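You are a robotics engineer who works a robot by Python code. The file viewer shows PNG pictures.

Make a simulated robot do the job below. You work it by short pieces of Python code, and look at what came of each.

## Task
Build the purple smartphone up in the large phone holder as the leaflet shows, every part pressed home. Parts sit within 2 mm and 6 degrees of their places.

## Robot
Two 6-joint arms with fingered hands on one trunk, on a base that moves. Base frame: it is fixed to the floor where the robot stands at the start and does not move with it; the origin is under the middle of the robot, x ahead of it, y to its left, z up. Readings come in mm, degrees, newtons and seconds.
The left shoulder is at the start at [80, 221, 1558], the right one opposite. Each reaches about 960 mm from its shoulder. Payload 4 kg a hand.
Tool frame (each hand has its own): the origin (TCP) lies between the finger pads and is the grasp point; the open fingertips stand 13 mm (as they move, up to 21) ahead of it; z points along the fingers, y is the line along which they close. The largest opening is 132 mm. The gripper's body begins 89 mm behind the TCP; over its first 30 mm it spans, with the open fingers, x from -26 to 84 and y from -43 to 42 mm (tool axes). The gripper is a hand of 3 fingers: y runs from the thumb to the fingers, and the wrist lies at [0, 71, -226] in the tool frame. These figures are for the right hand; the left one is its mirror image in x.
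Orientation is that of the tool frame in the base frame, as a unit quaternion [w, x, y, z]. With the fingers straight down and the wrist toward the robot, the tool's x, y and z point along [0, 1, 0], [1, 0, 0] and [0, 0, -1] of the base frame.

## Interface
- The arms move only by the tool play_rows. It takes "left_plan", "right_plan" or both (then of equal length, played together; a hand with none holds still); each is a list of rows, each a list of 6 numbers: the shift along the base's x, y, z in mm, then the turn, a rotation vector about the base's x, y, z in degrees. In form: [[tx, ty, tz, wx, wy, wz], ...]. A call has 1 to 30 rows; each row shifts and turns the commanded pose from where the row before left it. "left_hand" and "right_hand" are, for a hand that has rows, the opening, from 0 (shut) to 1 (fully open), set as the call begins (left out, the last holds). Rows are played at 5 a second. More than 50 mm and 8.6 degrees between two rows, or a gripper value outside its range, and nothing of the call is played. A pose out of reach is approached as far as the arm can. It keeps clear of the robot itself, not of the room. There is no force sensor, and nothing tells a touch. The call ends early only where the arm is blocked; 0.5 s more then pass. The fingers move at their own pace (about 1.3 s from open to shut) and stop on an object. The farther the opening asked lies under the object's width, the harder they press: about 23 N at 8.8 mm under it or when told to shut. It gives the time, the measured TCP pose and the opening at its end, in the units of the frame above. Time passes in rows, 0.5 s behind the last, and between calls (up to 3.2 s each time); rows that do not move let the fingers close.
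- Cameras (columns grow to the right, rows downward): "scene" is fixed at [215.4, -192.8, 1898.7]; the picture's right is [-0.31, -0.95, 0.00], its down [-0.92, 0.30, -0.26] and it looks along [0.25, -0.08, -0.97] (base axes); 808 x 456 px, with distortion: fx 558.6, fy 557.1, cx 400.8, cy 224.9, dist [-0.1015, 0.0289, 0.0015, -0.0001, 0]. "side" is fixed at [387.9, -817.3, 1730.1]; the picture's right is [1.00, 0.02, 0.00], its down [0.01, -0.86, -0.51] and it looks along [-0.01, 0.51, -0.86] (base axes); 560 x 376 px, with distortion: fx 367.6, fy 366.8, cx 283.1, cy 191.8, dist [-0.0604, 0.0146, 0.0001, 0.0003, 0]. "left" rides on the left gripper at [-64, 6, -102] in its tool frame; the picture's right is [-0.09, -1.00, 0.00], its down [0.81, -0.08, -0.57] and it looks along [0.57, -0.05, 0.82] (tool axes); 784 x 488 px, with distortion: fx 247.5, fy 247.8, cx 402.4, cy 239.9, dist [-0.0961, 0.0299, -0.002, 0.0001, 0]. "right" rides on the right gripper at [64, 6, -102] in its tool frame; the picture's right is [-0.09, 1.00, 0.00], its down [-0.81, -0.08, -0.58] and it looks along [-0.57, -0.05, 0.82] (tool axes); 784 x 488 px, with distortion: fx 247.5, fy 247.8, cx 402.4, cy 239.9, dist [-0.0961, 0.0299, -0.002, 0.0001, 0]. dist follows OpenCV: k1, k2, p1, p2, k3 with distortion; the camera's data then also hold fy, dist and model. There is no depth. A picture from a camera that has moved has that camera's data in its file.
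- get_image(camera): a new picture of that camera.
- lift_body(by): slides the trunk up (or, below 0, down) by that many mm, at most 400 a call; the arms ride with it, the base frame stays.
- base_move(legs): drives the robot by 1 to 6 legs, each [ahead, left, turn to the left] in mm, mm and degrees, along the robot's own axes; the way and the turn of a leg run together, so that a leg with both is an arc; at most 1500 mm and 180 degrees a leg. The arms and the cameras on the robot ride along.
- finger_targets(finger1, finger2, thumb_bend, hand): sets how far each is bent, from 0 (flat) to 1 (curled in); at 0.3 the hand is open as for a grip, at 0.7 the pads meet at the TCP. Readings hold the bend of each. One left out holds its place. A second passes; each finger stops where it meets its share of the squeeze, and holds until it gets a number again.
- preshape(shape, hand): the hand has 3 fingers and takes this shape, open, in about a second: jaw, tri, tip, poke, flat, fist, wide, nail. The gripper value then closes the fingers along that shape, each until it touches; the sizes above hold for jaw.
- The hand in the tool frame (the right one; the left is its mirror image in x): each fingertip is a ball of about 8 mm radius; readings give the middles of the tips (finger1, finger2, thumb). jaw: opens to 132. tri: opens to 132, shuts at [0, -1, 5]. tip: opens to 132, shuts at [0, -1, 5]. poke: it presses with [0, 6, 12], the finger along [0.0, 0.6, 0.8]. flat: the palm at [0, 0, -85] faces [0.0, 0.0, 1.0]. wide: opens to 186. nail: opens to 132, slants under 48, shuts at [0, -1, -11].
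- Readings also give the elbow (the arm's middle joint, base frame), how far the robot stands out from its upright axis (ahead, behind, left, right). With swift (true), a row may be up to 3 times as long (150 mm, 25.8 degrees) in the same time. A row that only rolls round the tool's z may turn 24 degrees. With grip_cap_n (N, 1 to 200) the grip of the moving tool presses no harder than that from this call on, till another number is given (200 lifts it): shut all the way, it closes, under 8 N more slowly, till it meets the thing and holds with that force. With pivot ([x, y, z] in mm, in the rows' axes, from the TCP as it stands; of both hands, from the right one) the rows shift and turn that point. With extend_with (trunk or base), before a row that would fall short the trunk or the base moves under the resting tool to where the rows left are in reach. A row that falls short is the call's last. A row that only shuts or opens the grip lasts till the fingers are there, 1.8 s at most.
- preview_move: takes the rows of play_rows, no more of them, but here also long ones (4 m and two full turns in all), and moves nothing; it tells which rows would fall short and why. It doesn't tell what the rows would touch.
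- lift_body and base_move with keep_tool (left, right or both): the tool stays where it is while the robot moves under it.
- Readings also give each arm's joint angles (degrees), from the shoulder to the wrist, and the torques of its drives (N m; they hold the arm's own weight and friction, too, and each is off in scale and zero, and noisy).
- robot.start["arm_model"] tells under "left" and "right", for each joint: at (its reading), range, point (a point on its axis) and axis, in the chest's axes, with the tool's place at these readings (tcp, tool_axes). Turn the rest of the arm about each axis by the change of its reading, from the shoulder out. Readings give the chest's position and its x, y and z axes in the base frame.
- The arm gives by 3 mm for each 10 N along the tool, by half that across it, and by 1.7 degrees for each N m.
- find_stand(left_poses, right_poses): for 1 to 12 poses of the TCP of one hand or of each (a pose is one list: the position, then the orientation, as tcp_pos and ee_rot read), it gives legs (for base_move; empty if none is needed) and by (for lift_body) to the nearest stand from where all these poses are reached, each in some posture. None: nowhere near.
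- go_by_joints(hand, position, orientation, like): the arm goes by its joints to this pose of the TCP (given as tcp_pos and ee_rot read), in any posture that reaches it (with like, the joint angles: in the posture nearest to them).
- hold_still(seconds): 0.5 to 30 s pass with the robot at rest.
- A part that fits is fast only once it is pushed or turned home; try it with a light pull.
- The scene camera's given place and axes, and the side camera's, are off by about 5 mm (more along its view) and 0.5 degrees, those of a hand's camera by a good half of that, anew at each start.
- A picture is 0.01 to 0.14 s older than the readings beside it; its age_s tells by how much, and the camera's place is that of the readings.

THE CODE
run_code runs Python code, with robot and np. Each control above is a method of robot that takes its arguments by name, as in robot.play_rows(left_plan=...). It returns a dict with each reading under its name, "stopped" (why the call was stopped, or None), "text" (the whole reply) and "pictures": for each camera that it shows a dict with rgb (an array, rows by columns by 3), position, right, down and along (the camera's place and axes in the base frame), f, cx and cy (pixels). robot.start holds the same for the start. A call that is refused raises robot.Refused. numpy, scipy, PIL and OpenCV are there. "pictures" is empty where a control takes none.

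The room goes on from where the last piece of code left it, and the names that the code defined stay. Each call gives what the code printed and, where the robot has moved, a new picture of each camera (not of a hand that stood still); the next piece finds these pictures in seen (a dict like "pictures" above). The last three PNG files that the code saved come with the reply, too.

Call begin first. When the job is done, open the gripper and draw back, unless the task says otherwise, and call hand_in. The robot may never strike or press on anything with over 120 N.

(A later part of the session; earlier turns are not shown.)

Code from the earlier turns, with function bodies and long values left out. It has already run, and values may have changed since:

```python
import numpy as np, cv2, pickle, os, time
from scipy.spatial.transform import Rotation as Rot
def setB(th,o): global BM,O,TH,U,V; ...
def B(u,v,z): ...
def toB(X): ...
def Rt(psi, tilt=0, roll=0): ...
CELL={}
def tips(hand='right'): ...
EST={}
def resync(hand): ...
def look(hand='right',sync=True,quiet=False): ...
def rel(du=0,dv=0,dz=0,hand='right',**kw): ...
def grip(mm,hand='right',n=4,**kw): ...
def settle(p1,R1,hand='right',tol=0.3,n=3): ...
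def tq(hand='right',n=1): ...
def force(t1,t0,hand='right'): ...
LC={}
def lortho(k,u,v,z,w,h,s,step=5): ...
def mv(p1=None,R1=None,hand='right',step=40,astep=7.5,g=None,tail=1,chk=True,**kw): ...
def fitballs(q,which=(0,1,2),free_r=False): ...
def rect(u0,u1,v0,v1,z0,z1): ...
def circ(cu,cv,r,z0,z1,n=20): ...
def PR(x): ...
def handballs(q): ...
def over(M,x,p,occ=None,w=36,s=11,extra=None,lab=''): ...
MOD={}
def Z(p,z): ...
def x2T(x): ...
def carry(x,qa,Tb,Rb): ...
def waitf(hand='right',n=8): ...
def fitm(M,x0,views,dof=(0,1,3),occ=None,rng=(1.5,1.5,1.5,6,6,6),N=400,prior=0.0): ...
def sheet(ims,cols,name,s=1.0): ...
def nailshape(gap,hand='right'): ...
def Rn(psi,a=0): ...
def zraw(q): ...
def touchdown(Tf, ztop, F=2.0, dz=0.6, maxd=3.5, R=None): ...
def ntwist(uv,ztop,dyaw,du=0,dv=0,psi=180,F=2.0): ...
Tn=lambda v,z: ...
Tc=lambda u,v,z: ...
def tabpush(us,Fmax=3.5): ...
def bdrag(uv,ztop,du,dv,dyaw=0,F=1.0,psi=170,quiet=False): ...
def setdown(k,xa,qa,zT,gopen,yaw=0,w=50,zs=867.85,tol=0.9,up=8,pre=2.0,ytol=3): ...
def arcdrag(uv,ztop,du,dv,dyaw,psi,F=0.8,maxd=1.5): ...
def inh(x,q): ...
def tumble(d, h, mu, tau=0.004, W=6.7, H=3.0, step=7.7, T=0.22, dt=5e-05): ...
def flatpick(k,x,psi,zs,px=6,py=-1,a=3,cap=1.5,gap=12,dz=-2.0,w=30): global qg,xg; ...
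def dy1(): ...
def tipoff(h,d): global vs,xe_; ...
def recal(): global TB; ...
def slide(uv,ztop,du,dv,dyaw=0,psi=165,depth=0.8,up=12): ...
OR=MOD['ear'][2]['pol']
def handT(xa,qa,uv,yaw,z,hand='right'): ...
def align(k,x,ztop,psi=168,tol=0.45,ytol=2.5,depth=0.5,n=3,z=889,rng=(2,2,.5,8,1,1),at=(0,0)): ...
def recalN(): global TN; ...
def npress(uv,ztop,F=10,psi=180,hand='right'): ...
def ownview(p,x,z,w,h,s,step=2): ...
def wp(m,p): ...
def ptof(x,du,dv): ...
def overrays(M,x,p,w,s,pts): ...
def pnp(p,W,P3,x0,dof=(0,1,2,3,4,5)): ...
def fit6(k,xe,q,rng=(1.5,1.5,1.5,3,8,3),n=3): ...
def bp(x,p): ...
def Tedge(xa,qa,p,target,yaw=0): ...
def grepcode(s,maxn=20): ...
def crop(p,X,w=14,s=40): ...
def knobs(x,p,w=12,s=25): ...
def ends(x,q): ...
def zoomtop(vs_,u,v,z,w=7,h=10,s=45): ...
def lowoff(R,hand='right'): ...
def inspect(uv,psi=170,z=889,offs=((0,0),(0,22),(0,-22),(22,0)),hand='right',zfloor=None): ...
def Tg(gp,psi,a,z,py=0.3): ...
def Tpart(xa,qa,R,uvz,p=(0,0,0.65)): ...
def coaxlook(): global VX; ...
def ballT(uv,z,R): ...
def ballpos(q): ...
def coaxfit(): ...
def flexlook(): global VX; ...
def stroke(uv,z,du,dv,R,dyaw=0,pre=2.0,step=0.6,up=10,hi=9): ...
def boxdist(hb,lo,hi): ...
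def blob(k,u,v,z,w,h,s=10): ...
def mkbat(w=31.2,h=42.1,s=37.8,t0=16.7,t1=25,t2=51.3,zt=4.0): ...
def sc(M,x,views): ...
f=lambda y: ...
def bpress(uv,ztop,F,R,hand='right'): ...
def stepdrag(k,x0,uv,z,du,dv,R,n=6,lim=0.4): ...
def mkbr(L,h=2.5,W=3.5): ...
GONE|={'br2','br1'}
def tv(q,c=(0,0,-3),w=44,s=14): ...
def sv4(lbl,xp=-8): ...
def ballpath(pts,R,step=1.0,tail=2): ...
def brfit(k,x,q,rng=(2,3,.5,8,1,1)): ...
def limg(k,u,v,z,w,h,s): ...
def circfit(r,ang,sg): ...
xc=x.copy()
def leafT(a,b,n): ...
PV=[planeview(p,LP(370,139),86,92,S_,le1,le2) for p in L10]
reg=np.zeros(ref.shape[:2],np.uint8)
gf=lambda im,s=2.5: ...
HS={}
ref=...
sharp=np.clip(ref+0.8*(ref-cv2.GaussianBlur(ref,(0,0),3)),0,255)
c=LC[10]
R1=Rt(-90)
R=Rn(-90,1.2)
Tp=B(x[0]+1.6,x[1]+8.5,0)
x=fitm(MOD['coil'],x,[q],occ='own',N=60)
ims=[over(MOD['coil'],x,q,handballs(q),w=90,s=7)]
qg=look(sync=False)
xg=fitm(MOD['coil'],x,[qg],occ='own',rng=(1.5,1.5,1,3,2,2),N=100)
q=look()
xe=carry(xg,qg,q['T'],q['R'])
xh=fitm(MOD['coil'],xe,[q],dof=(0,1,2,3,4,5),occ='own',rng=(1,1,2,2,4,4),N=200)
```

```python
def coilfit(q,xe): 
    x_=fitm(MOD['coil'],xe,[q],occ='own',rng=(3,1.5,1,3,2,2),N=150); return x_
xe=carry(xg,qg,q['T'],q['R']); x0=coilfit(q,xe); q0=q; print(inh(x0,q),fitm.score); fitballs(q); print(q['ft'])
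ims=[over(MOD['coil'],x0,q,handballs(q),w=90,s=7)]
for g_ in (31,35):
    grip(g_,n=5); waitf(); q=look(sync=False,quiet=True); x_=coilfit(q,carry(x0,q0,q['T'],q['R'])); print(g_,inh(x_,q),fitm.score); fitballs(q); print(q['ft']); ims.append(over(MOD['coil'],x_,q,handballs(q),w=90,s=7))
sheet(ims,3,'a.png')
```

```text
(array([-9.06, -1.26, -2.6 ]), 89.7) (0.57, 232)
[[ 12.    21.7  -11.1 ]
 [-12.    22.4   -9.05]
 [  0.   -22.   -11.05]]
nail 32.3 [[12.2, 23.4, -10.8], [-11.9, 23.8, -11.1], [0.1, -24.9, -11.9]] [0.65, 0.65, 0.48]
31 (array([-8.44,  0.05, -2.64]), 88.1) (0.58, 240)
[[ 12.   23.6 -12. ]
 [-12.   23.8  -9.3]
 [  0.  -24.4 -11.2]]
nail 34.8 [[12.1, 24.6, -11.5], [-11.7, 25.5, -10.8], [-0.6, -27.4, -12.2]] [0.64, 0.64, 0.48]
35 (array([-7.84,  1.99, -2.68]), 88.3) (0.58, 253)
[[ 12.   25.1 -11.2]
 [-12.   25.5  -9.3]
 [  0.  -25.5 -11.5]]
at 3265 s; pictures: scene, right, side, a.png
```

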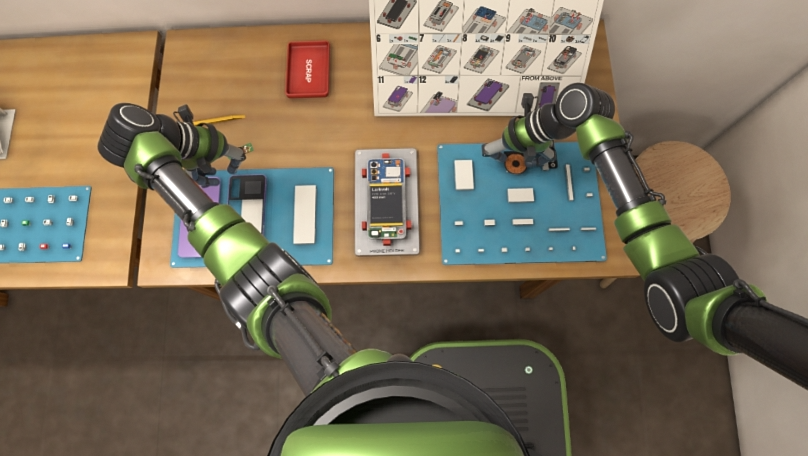

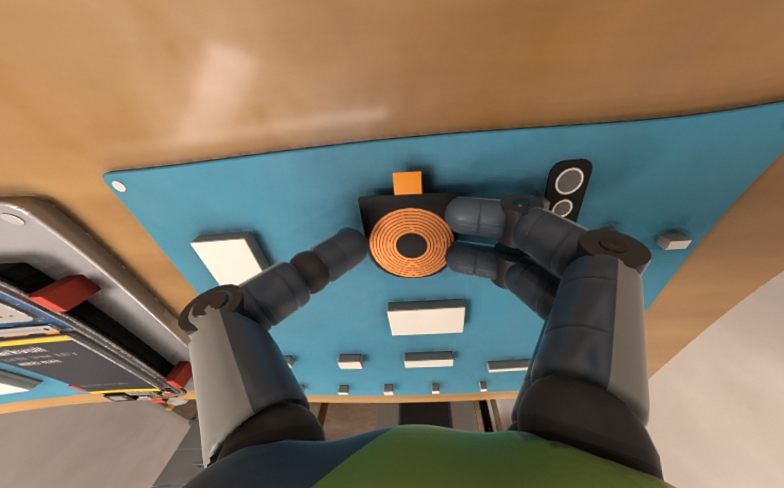

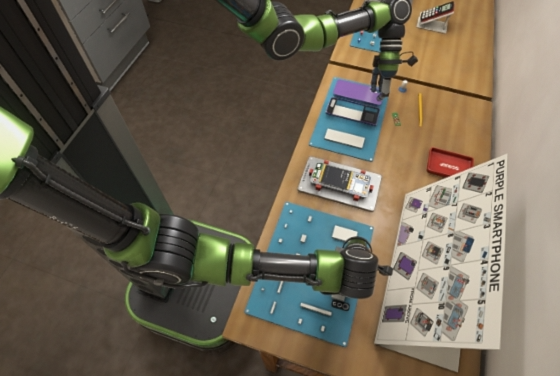

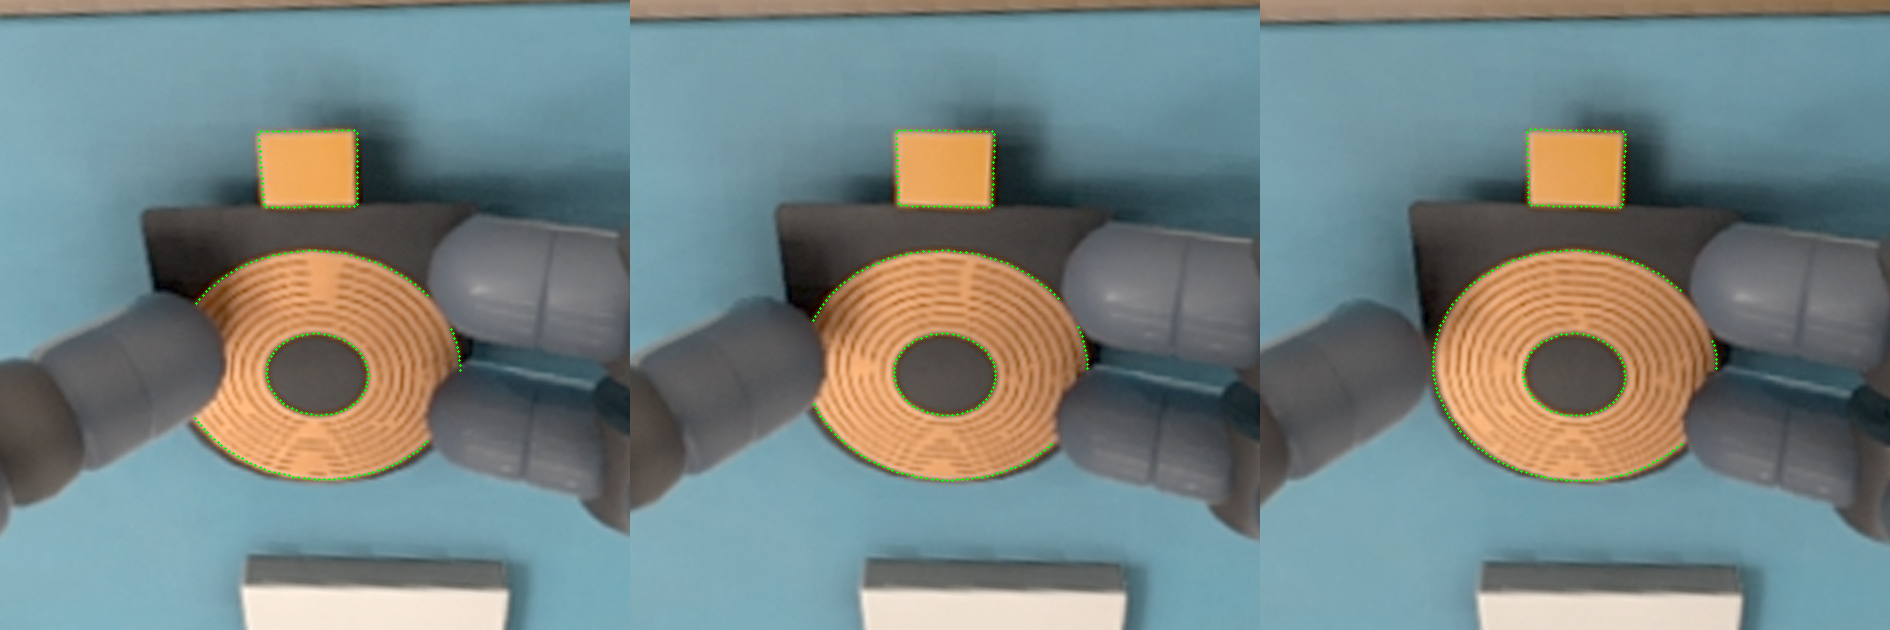

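```python
ims=[]
rel(du=-3.2,dz=-2.0,step=0.7,tail=2); q=look(sync=False); x1=fitm(MOD['coil'],[256,70,851.9,0],[q],occ='own',rng=(3,2,1,3,2,2),N=200); print(x1,inh(x1,q),fitm.score); ims.append(over(MOD['coil'],x1,q,handballs(q),w=90,s=7))
for g_ in (39,43):
    grip(g_,n=5); waitf(); q=look(sync=False,quiet=True); x1=coilfit(q,x1+[1,0,0,0,0,0]); print(g_,x1,inh(x1,q),fitm.score); fitballs(q); print(q['ft']); ims.append(over(MOD['coil'],x1,q,handballs(q),w=90,s=7))
sheet(ims,3,'a.png')
```

```text
look r 1667 T [253.47  79.65 849.5 ] dev [-1.57  0.9   0.04] rot [0.   0.01 0.  ] n 1 sz 0.35
[255.32  71.25 851.9   -2.44   0.     0.  ] (array([-8.41,  1.77, -2.41]), 87.4) (0.58, 264)
nail 39.0 [[12.2, 28.4, -11.6], [-11.8, 28.3, -11.7], [0.0, -29.6, -12.7]] [0.62, 0.62, 0.48]
39 [257.4   71.43 851.9   -2.3    0.     0.  ] (array([-8.22,  3.83, -2.49]), 87.6) (0.57, 268)
[[ 12.    27.2  -11.25]
 [-12.    27.5   -9.25]
 [  0.   -28.5  -11.2 ]]
nail 42.7 [[12.3, 29.4, -10.7], [-11.2, 29.3, -10.1], [-0.8, -29.8, -12.5]] [0.61, 0.61, 0.48]
43 [259.5   71.3  851.9   -2.32   0.     0.  ] (array([-8.35,  5.93, -2.53]), 87.5) (0.58, 263)
[[ 12.    29.1  -11.35]
 [-12.    29.6   -9.1 ]
 [  0.   -30.3  -11.2 ]]
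at 3272 s; pictures: scene, right, side, a.png
```

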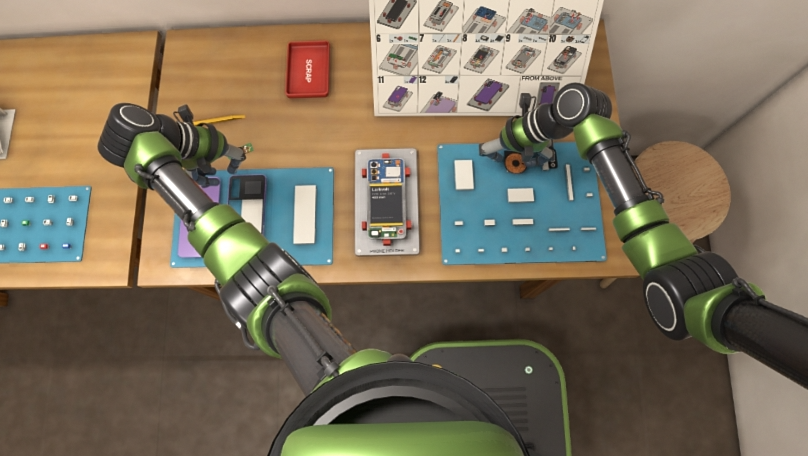

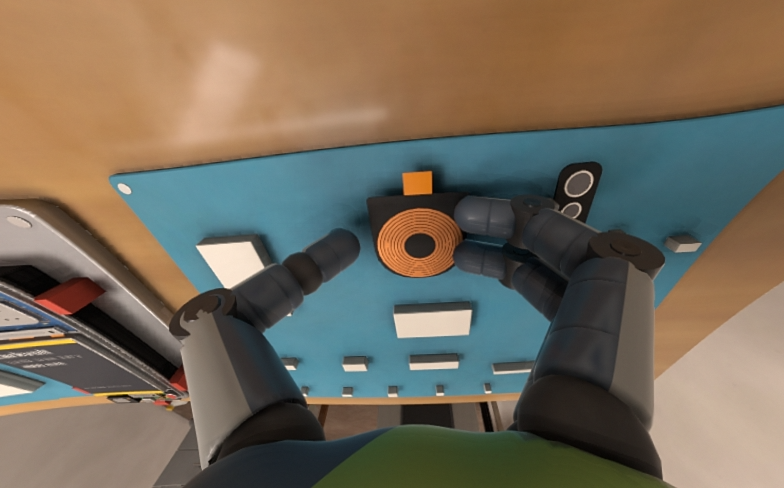

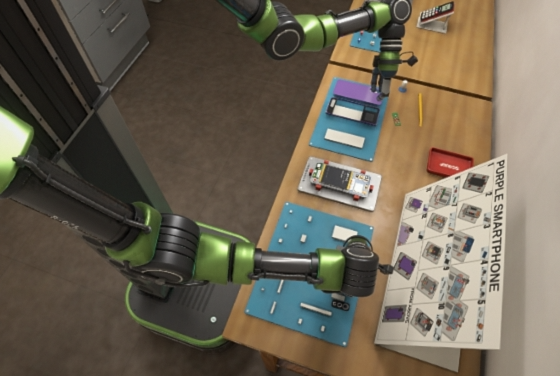

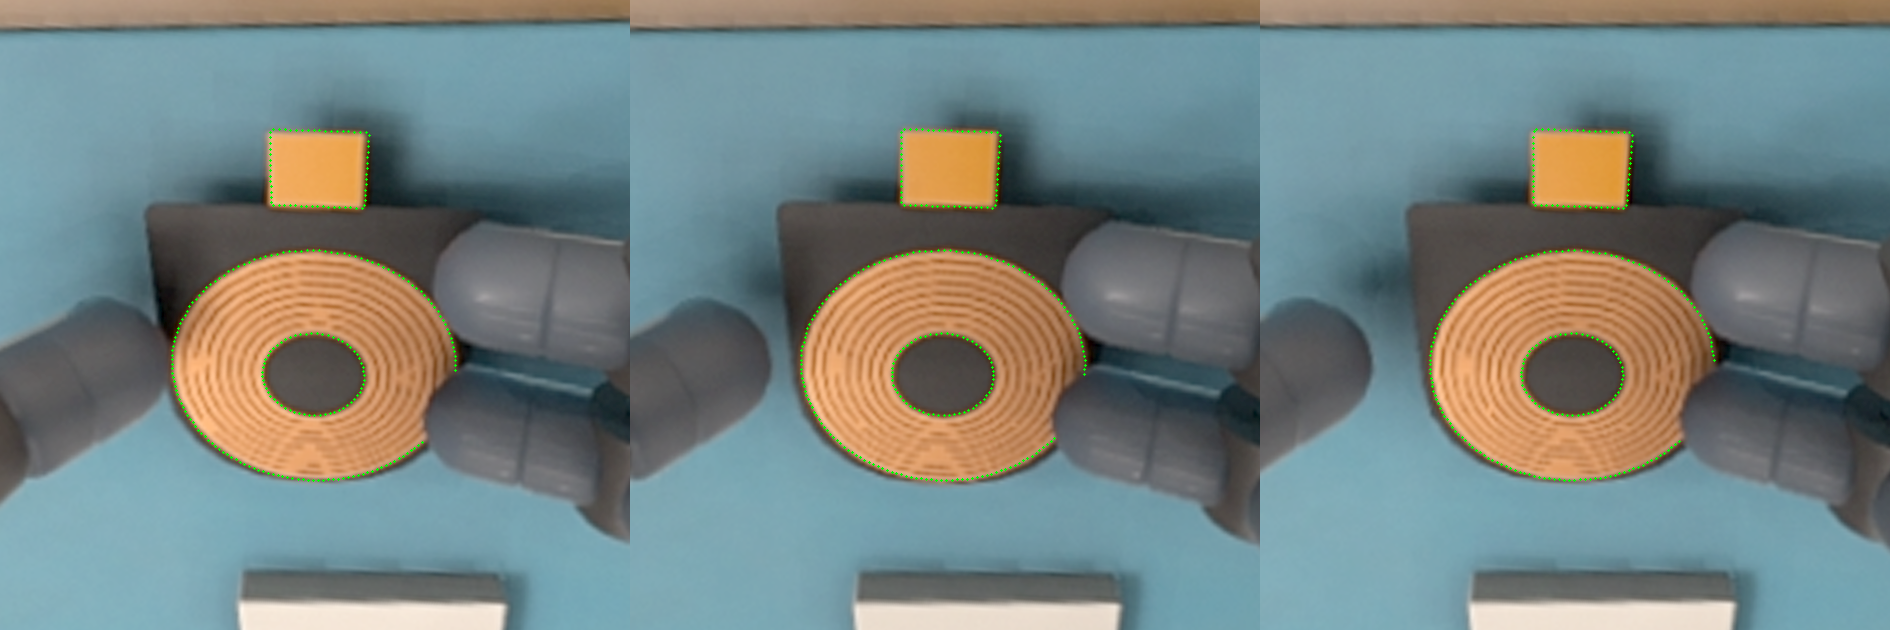

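```python
MOD['coil']=[wp(circ(0,0,21.55,0.85,0.85,32),OR),wp(circ(0,0,7.75,0.85,0.85,20),-OR),wp(rect(-6.3,6.3,28,38.4,0.6,0.6),OR)]
def coil6(q,xe,N=200):
    x_=fitm(MOD['coil'],xe,[q],dof=(0,1,2,3,4,5),occ='own',rng=(1,1,1.5,2,3,4),N=N); Rp,t=x2T(x_); n=q['R'].T@Rp[:,2]
    print(np.round(x_,2),'in tool',np.round(q['R'].T@(t-q['T']),2),'edges z',[round(float((q['R'].T@(bp(x_,(s_*22.75,8,0))-q['T']))[2]),1) for s_ in (-1,1)],fitm.score); return x_
x1=coil6(q,x1); qp=q; ims=[]
rel(du=-4,dz=0.5,step=1,tail=1)
for i in range(3):
    rel(dz=2,step=1,tail=2); q=look(sync=False,quiet=True); x1=coil6(q,carry(x1,qp,q['T'],q['R'])); qp=q; print('   T',toB(q['T'])); ims.append(over(MOD['coil'],x1,q,handballs(q),w=90,s=7))
sheet(ims,3,'a.png')
```

```text
[259.64  71.74 852.72  -1.96   0.99   0.76] in tool [-7.91  6.05 -3.35] edges z [-3.3, -3.7] (0.61, 287)
[257.19  70.27 854.41  -1.08  -0.35  -2.67] in tool [-8.29  6.39 -2.4 ] edges z [-0.8, -3.9] (0.61, 290)
   T [250.74  78.55 852.12]
[257.02  72.07 854.95  -2.79  -0.85  -5.71] in tool [-7.52  6.67 -1.22] edges z [1.6, -3.9] (0.6, 284)
   T [250.32  79.58 853.87]
[256.94  70.83 856.87  -2.12  -0.33  -6.67] in tool [-7.83  6.23 -0.92] edges z [2.2, -4.0] (0.6, 289)
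   T [250.69  78.65 856.06]
at 3277 s; pictures: scene, right, side, a.png
```

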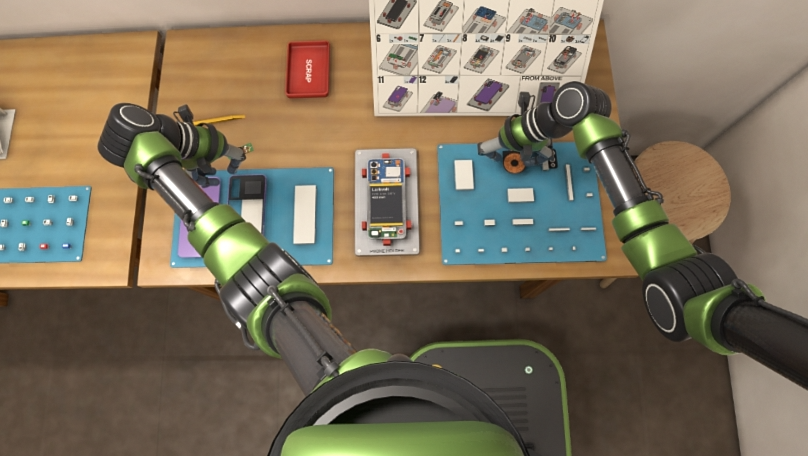

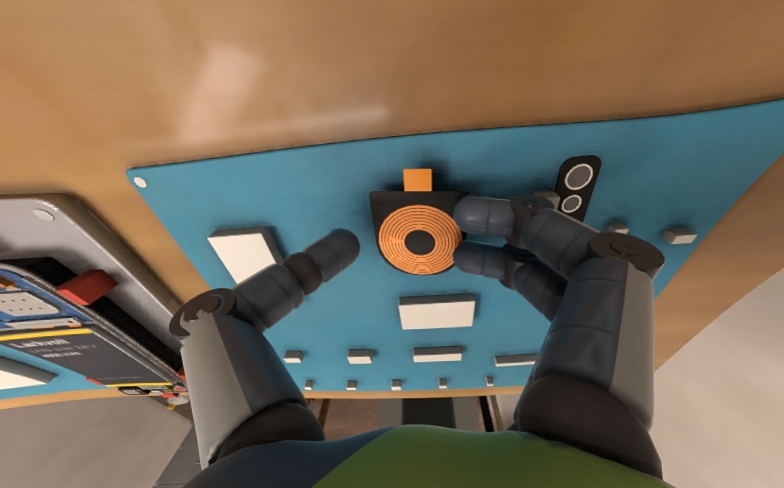

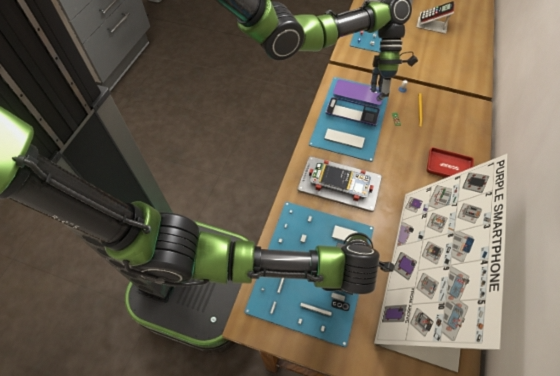

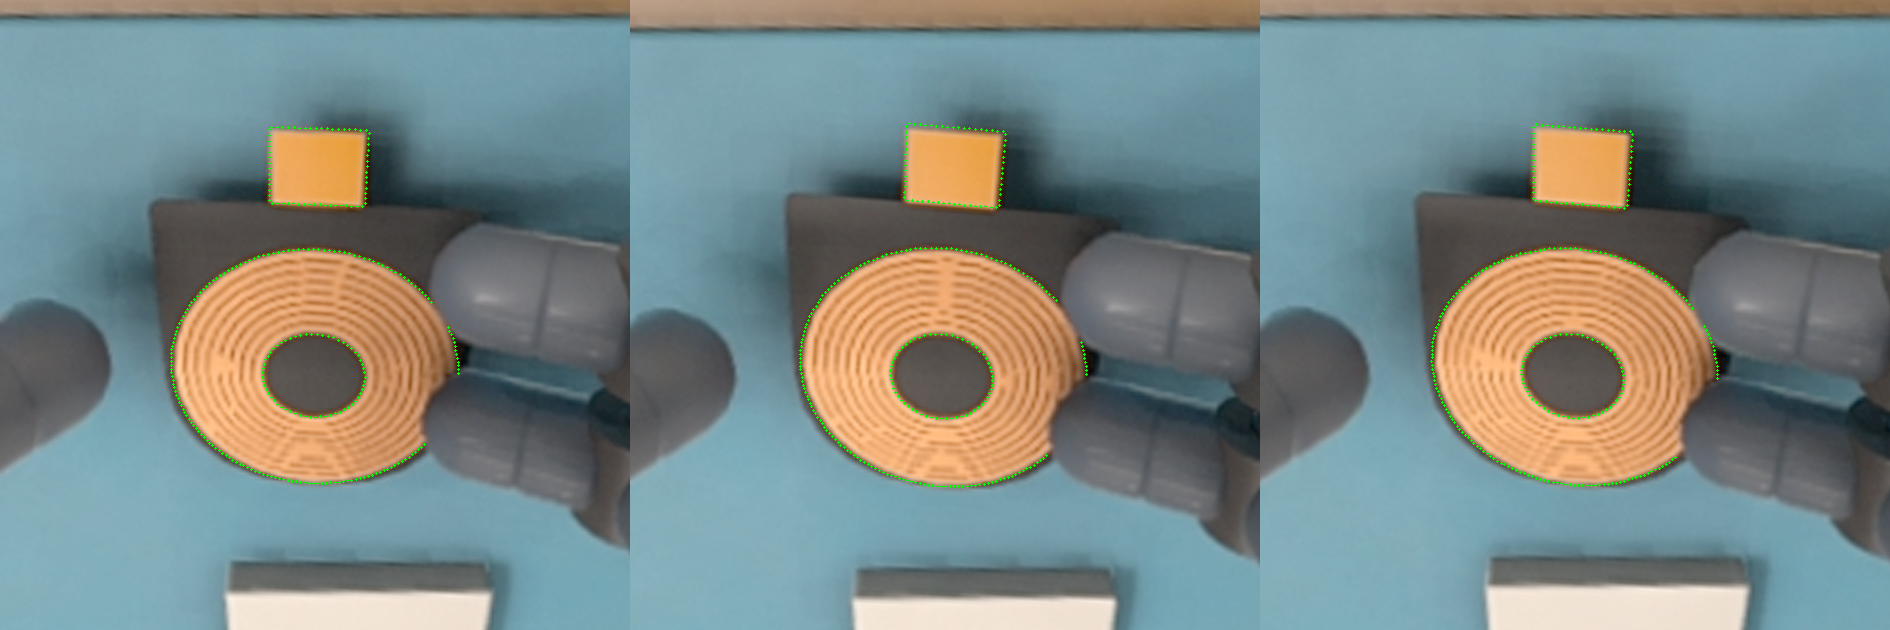

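```python
ims=[]
rel(du=3,dz=-4,step=1.2,tail=0); rel(dz=-3.0,step=1,tail=2); q=look(sync=False,quiet=True); print(toB(q['T']))
x1=coil6(q,np.r_[carry(x1,qp,q['T'],q['R'])[:2],852.3,-2,0,0]); qp=q
grip(29,n=8,grip_cap_n=1.0); waitf(); q=look(sync=False,quiet=True); x1=coil6(q,x1-[6.5,0,0,0,0,0]); qp=q; ims.append(over(MOD['coil'],x1,q,handballs(q),w=90,s=7))
rel(dz=7,step=1,tail=2); q=look(sync=False,quiet=True); x1=coil6(q,carry(x1,qp,q['T'],q['R'])); qp=q; tips(); ims.append(over(MOD['coil'],x1,q,handballs(q),w=90,s=7))
sheet(ims,3,'a.png')
```

```text
[252.53  80.   849.96]
[258.54  72.27 854.6   -2.73  -3.52   3.94] in tool [-7.74  5.92 -4.75] edges z [-5.4, -3.2] (0.61, 283)
nail 29.0 [[12.0, 22.7, -11.1], [-12.1, 21.6, -11.4], [0.1, -23.0, -11.6]] [0.66, 0.66, 0.48]
[251.09  71.85 853.    -2.7   -2.66   0.9 ] in tool [-8.1  -1.41 -2.91] edges z [-2.5, -2.7] (0.61, 255)
[252.47  70.98 859.29  -2.66  -2.56   2.13] in tool [-7.95 -0.98 -3.2 ] edges z [-3.2, -2.5] (0.61, 255)
nail 29.8 [[12.2, 22.8, -11.4], [-11.4, 22.0, -10.6], [0.2, -24.2, -12.0]] [0.66, 0.66, 0.48]
at 3287 s; pictures: scene, right, side, a.png
```

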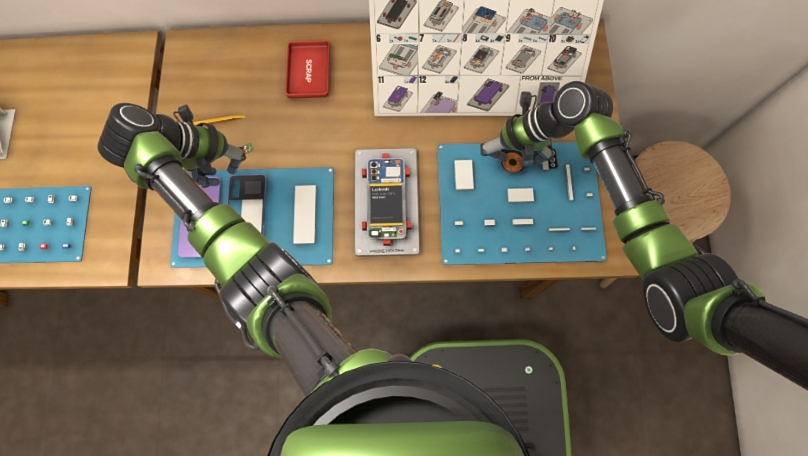

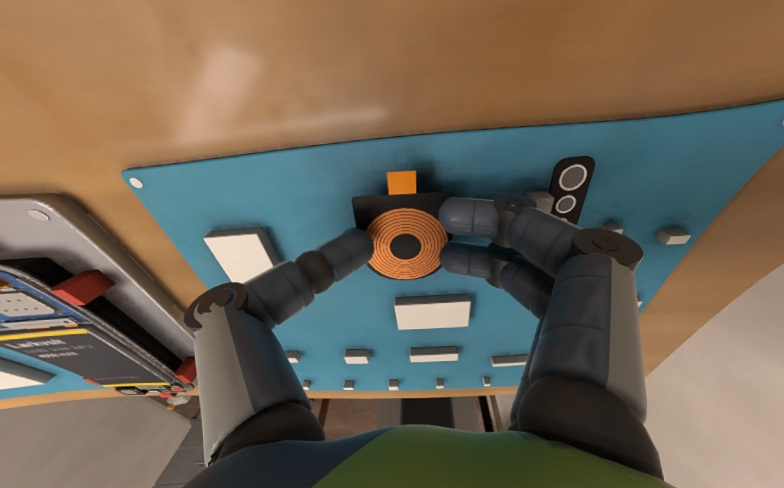

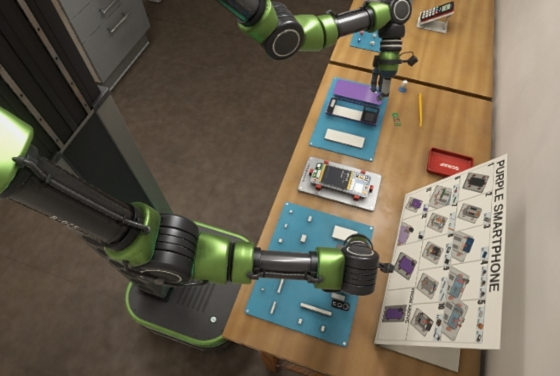

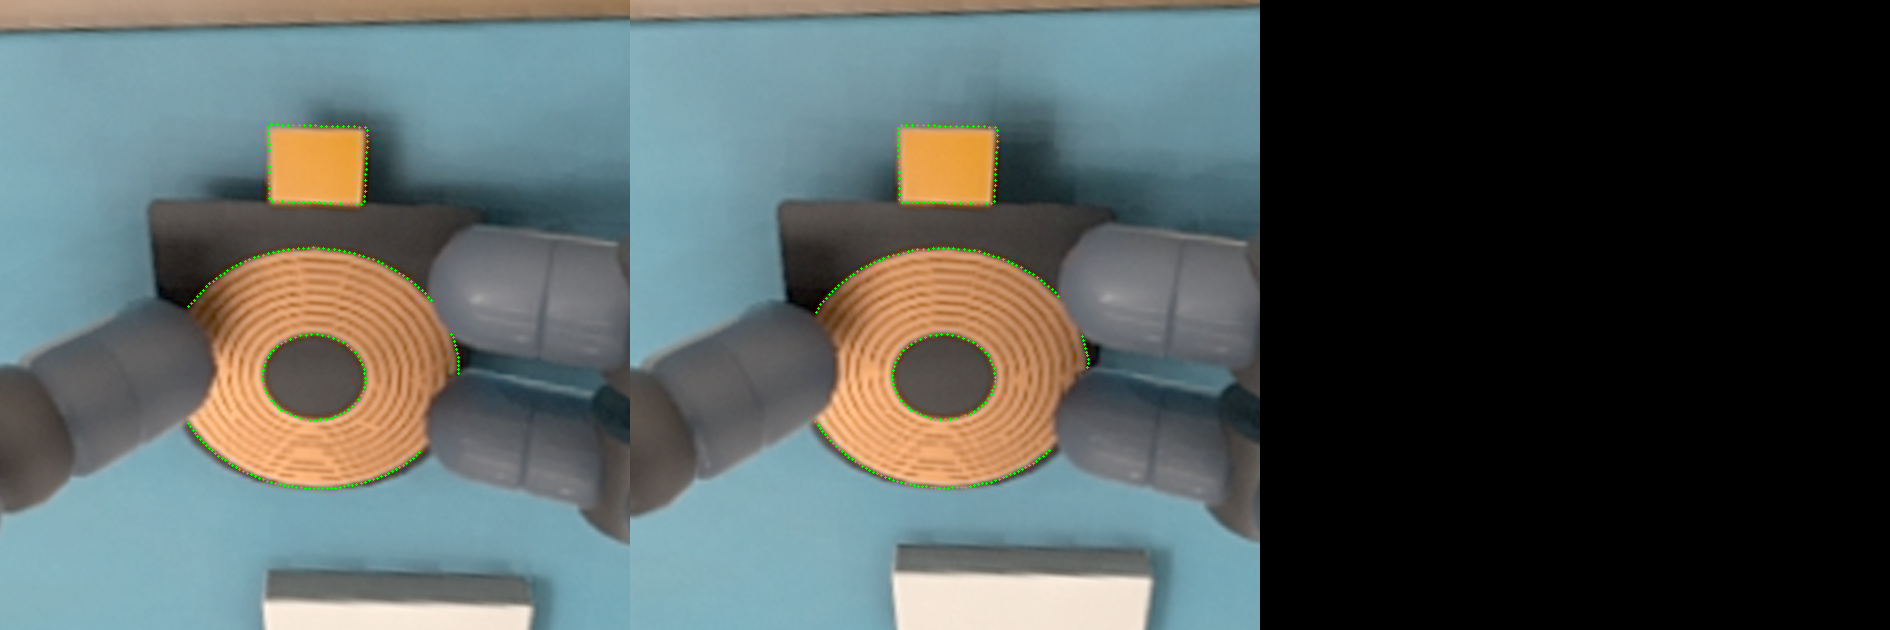

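```python
resync('right'); q=look(); x1=carry(x1,qp,q['T'],q['R']); qp=q
rel(dz=32,step=8,tail=0)
T1,Rr=handT(x1,qp,(2.0,-10.9),0,887); mv(T1,Rr,step=20,astep=3,tail=2); q=look(); x1=coil6(q,carry(x1,qp,q['T'],q['R'])); qp=q
T1,Rr=handT(x1,qp,(2.0,-10.9),0,875.0); mv(T1,Rr,step=4,tail=2); q=look(); x1=coil6(q,carry(x1,qp,q['T'],q['R'])); qp=q
ims=[over(MOD['coil'],x1,q,handballs(q),w=90,s=7)]
grip(37,n=5,grip_cap_n=10); waitf(); q=look(); x1=coil6(q,x1+[4,0,-2.5,0,0,-7]); qp=q; ims.append(over(MOD['coil'],x1,q,handballs(q),w=90,s=7))
sheet(ims,3,'a.png')
```

```text
look r 1676 T [253.36  78.91 856.03] dev [ 0.47 -1.26 -0.04] rot [-0.04  0.02  0.11] n 1 sz 0.37
look r 1677 T [  2.21  -3.   886.09] dev [-0.32 -0.07 -0.91] rot [ 0.06 -0.23  0.13] n 11 sz 0.14
[  1.7  -11.06 888.61  -0.39  -1.83   1.66] in tool [-8.04 -0.95 -2.48] edges z [-2.5, -2.0] (0.55, 253)
look r 1678 T [  2.98  -2.33 874.93] dev [ 0.53  0.5  -0.07] rot [ 0.28  0.19 -0.04] n 10 sz 0.11
[  2.21 -10.24 877.91  -0.18  -3.21   0.92] in tool [-7.85 -1.27 -2.97] edges z [-2.4, -2.6] (0.56, 256)
nail 36.8 [[11.1, 26.0, -11.1], [-11.7, 25.7, -10.9], [0.5, -26.2, -12.2]] [0.63, 0.63, 0.48]
look r 1679 T [  3.05  -2.5  874.93] dev [ 0.08 -0.17  0.  ] rot [-0.01  0.04  0.03] n 15 sz 0.10
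[  6.09 -10.01 875.32  -0.79  -2.04  -4.94] in tool [-7.67  2.6  -0.46] edges z [2.3, -2.6] (0.54, 282)
at 3296 s; pictures: scene, right, side, a.png
```

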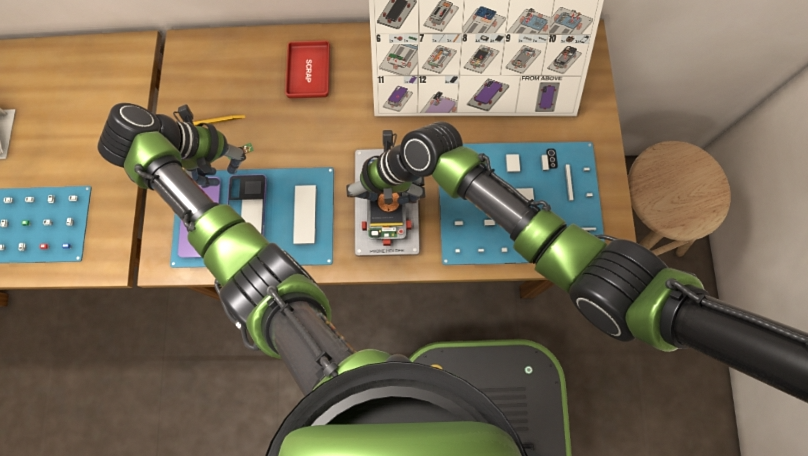

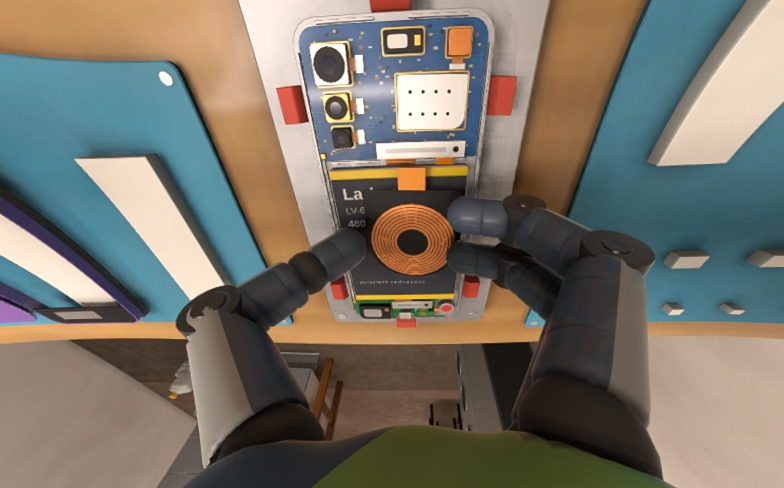

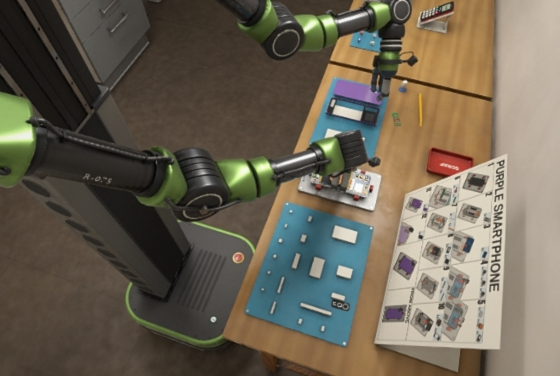

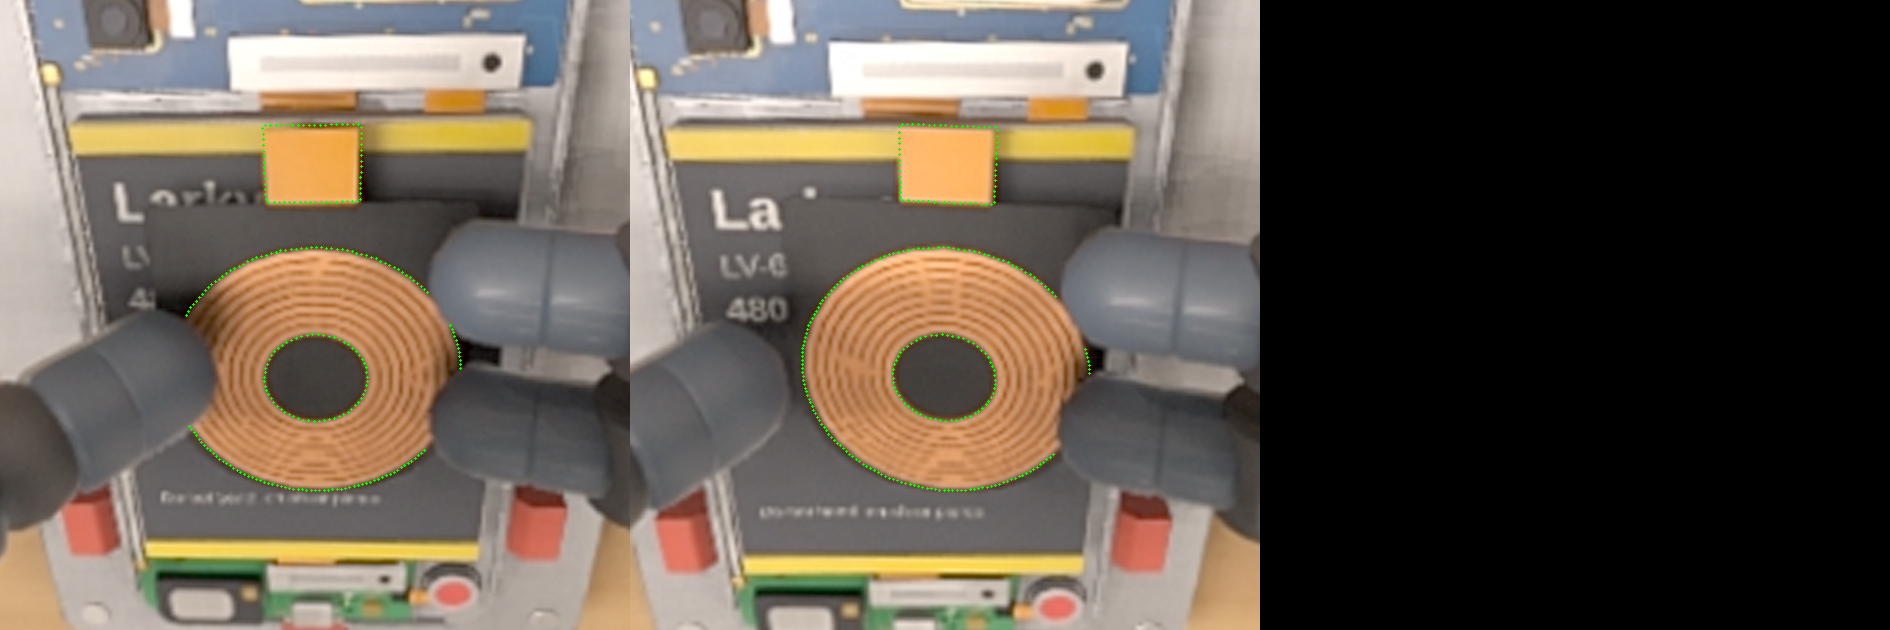

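```python
ims=[]
grip(18,n=6,grip_cap_n=2); waitf(); q=look(); x1=coil6(q,x1+[-9.3,0,0,0,0,0]); qp=q; ims.append(over(MOD['coil'],x1,q,handballs(q),w=90,s=7))
T1,Rr=handT(x1,qp,(4.2,-10.6),0,874.5); mv(T1,Rr,step=2,tail=2); q=look(); x1=coil6(q,carry(x1,qp,q['T'],q['R'])); qp=q; t0=tq()
for i in range(8):
    rel(dz=-0.7,step=0.7,tail=2,chk=False); q=look(sync=False,quiet=True); F=force(tq(),t0); print(round(EST['right'][0][2],2),toB(q['T']),F)
    if F[2]>1.6 or q['T'][2]-EST['right'][0][2]>1.2: break
x1=coil6(q,np.r_[x1[:2],872.8,x1[3],-1,-4]); qp=q; ims.append(over(MOD['coil'],x1,q,handballs(q),w=90,s=7)); tips()
sheet(ims,3,'a.png')
```

```text
nail 17.2 [[12.0, 15.1, -10.7], [-11.7, 16.0, -10.5], [-0.5, -17.7, -12.5]] [0.71, 0.71, 0.5]
look r 1680 T [  3.04  -2.53 874.95] dev [-0.01 -0.03  0.02] rot [ 0.01  0.01 -0.01] n 11 sz 0.13
[ -4.19 -10.48 877.38  -0.02  -2.38  -2.42] in tool [-7.53 -7.72 -2.28] edges z [-0.5, -3.4] (0.54, 222)
look r 1681 T [ 11.92  -2.54 874.67] dev [0.49 0.1  0.17] rot [ 0.05 -0.01 -0.03] n 11 sz 0.15
[  4.66 -10.3  877.59  -0.1   -1.66  -1.52] in tool [-7.33 -7.75 -2.77] edges z [-1.4, -3.6] (0.54, 221)
873.97 [ 11.92  -2.51 873.36] [ 0.27 -0.14  0.23]
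873.27 [ 11.9   -2.5  873.43] [ 0.43 -0.13  0.63]
872.57 [ 11.83  -2.32 872.54] [ 0.2  -0.08  0.15]
871.87 [ 11.62  -2.25 871.41] [ 0.21 -0.05  0.15]
871.17 [ 11.56  -2.06 870.53] [ 0.12 -0.04 -0.01]
870.47 [ 11.4   -2.04 869.81] [ 0.71 -0.39  1.85]
[  4.14 -10.95 871.09   0.36  -2.97  -1.38] in tool [-8.49 -7.78 -1.11] edges z [0.4, -1.8] (0.52, 225)
nail 17.3 [[12.0, 15.1, -10.7], [-11.6, 17.5, -10.6], [-0.5, -17.7, -12.5]] [0.71, 0.7, 0.5]
at 3305 s; pictures: scene, right, side, a.png
```

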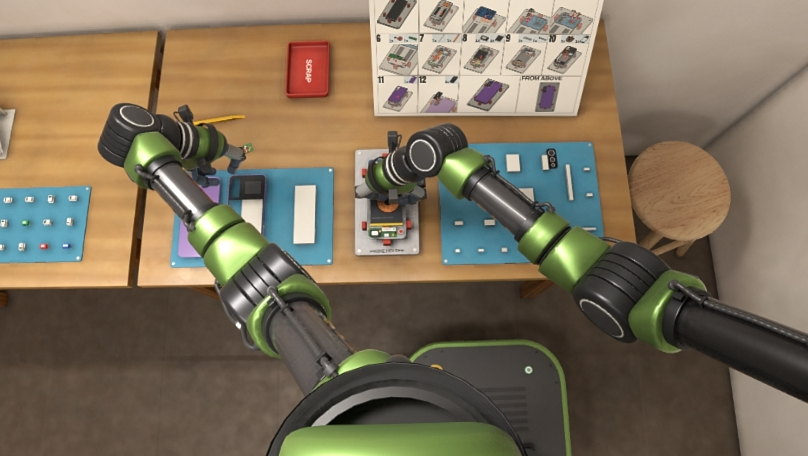

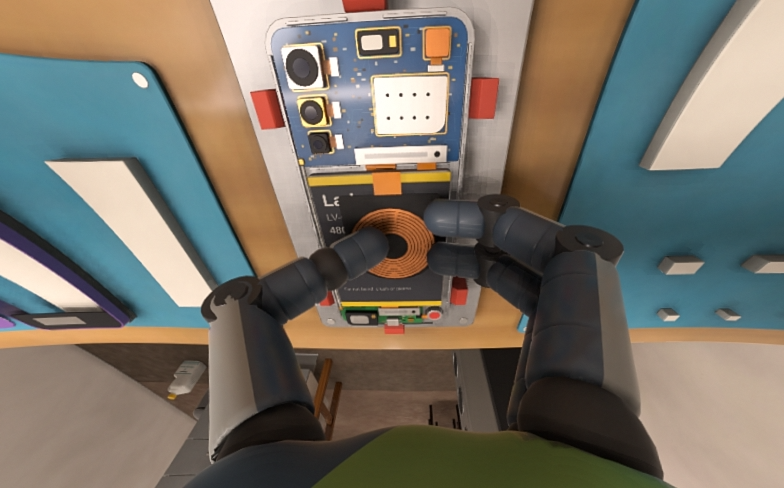

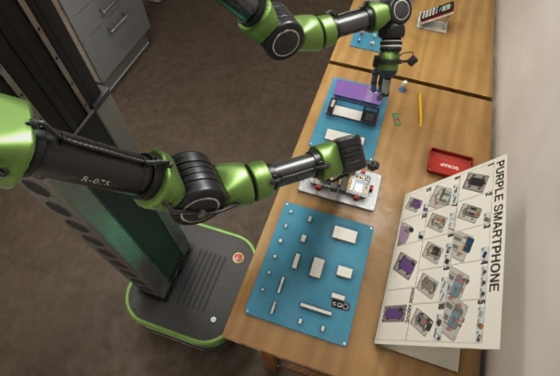

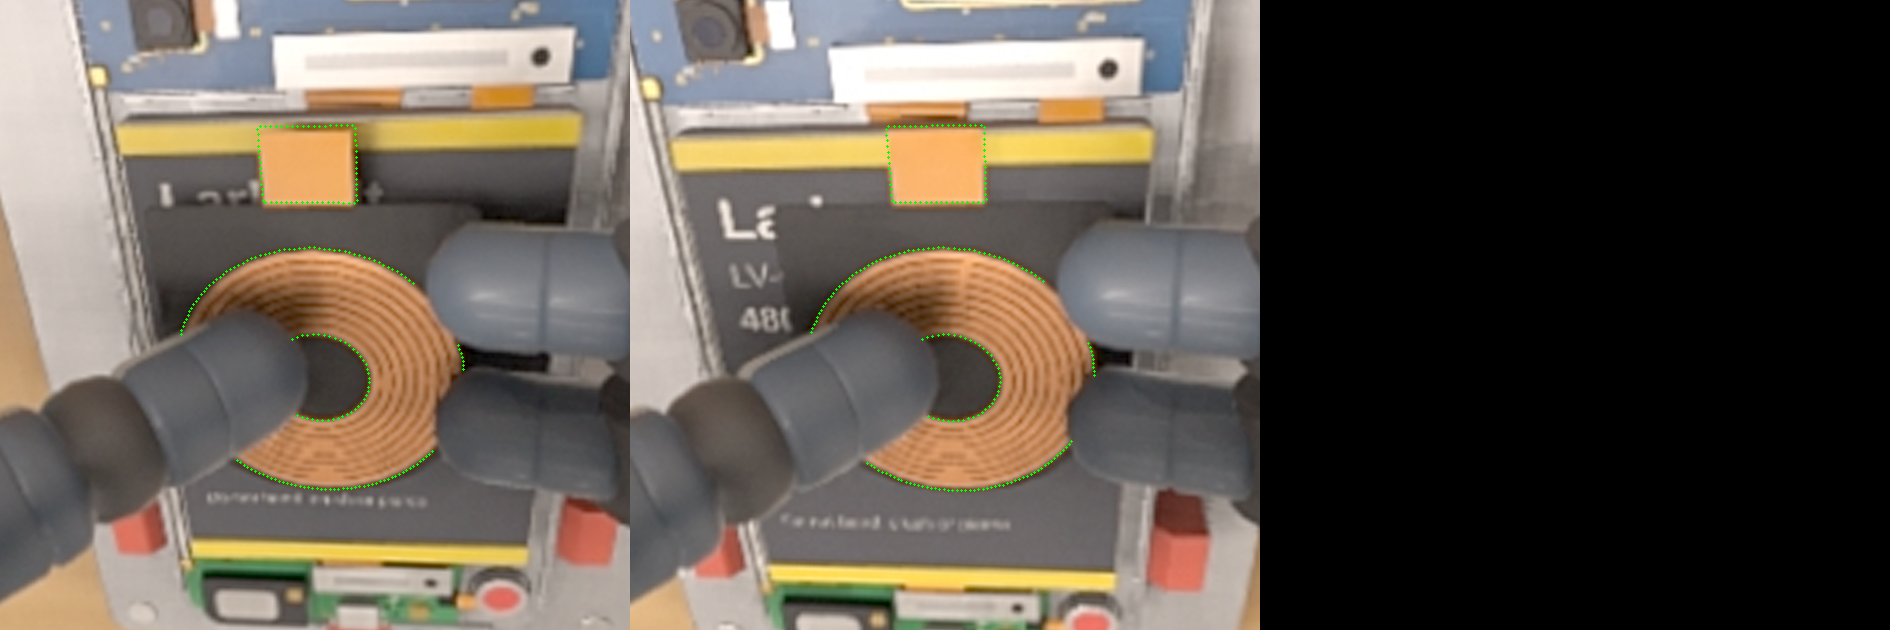

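```python
ims=[]
T0,R0=EST['right']; pv=T0+R0@np.array([0,15,-1.4]); Rr=Rot.from_rotvec(-V*np.radians(2.5)).as_matrix()
print(toB(pv+Rr@(T0+R0@np.array([0,-17,-1.4])-pv)),toB(T0+R0@np.array([0,-17,-1.4])))
mv(pv+Rr@(T0-pv)+[0,0,0.4],Rr@R0,astep=0.7,step=0.5,tail=2,chk=False); q=look(sync=False); print(force(tq(),t0))
def cf(q,x0): 
    x_=fitm(MOD['coil'],np.r_[x0[:2],871.5,x0[3],0,-1],[q],occ='own',rng=(4,1.5,1,3,2,2),N=300); print(np.round(x_,2),np.round(inh(x_,q)[0],2),fitm.score); return x_
MOD['coil']=[wp(circ(0,0,21.3,0.85,0.85,32),OR),wp(circ(0,0,7.75,0.85,0.85,20),-OR),wp(rect(-6.2,6.2,27.8,38.1,0.6,0.6),OR)]
x1=cf(q,x1); ims.append(over(MOD['coil'],x1,q,handballs(q),w=90,s=7))
grip(26.5,n=5,grip_cap_n=10); waitf(); q=look(sync=False); x1=cf(q,x1); print(force(tq(),t0)); ims.append(over(MOD['coil'],x1,q,handballs(q),w=90,s=7))
sheet(ims,3,'a.png')
```

```text
[ -5.02  -3.5  870.84] [ -5.02  -3.5  872.24]
look r 1688 T [ 11.41  -1.93 869.74] dev [-0.57  0.61 -0.47] rot [-0.14  0.13  0.04] n 11 sz 0.11
[-0.04 -0.22  2.42]
[  4.2  -10.1  871.5    0.21   0.    -1.  ] [-7.75 -7.63 -1.89] (0.48, 196)
nail 26.7 [[11.9, 22.7, -10.2], [-12.8, 20.3, -11.0], [-0.4, -23.2, -11.6]] [0.67, 0.67, 0.48]
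look r 1689 T [ 11.63  -2.41 870.9 ] dev [-0.35  0.14  0.69] rot [-0.32  0.27  0.07] n 12 sz 0.12
[  1.27 -10.41 871.5    1.14   0.    -1.  ] [ -7.4  -10.8   -0.74] (0.5, 236)
[ 0.5  -1.28  3.68]
at 3309 s; pictures: scene, right, side, a.png
```

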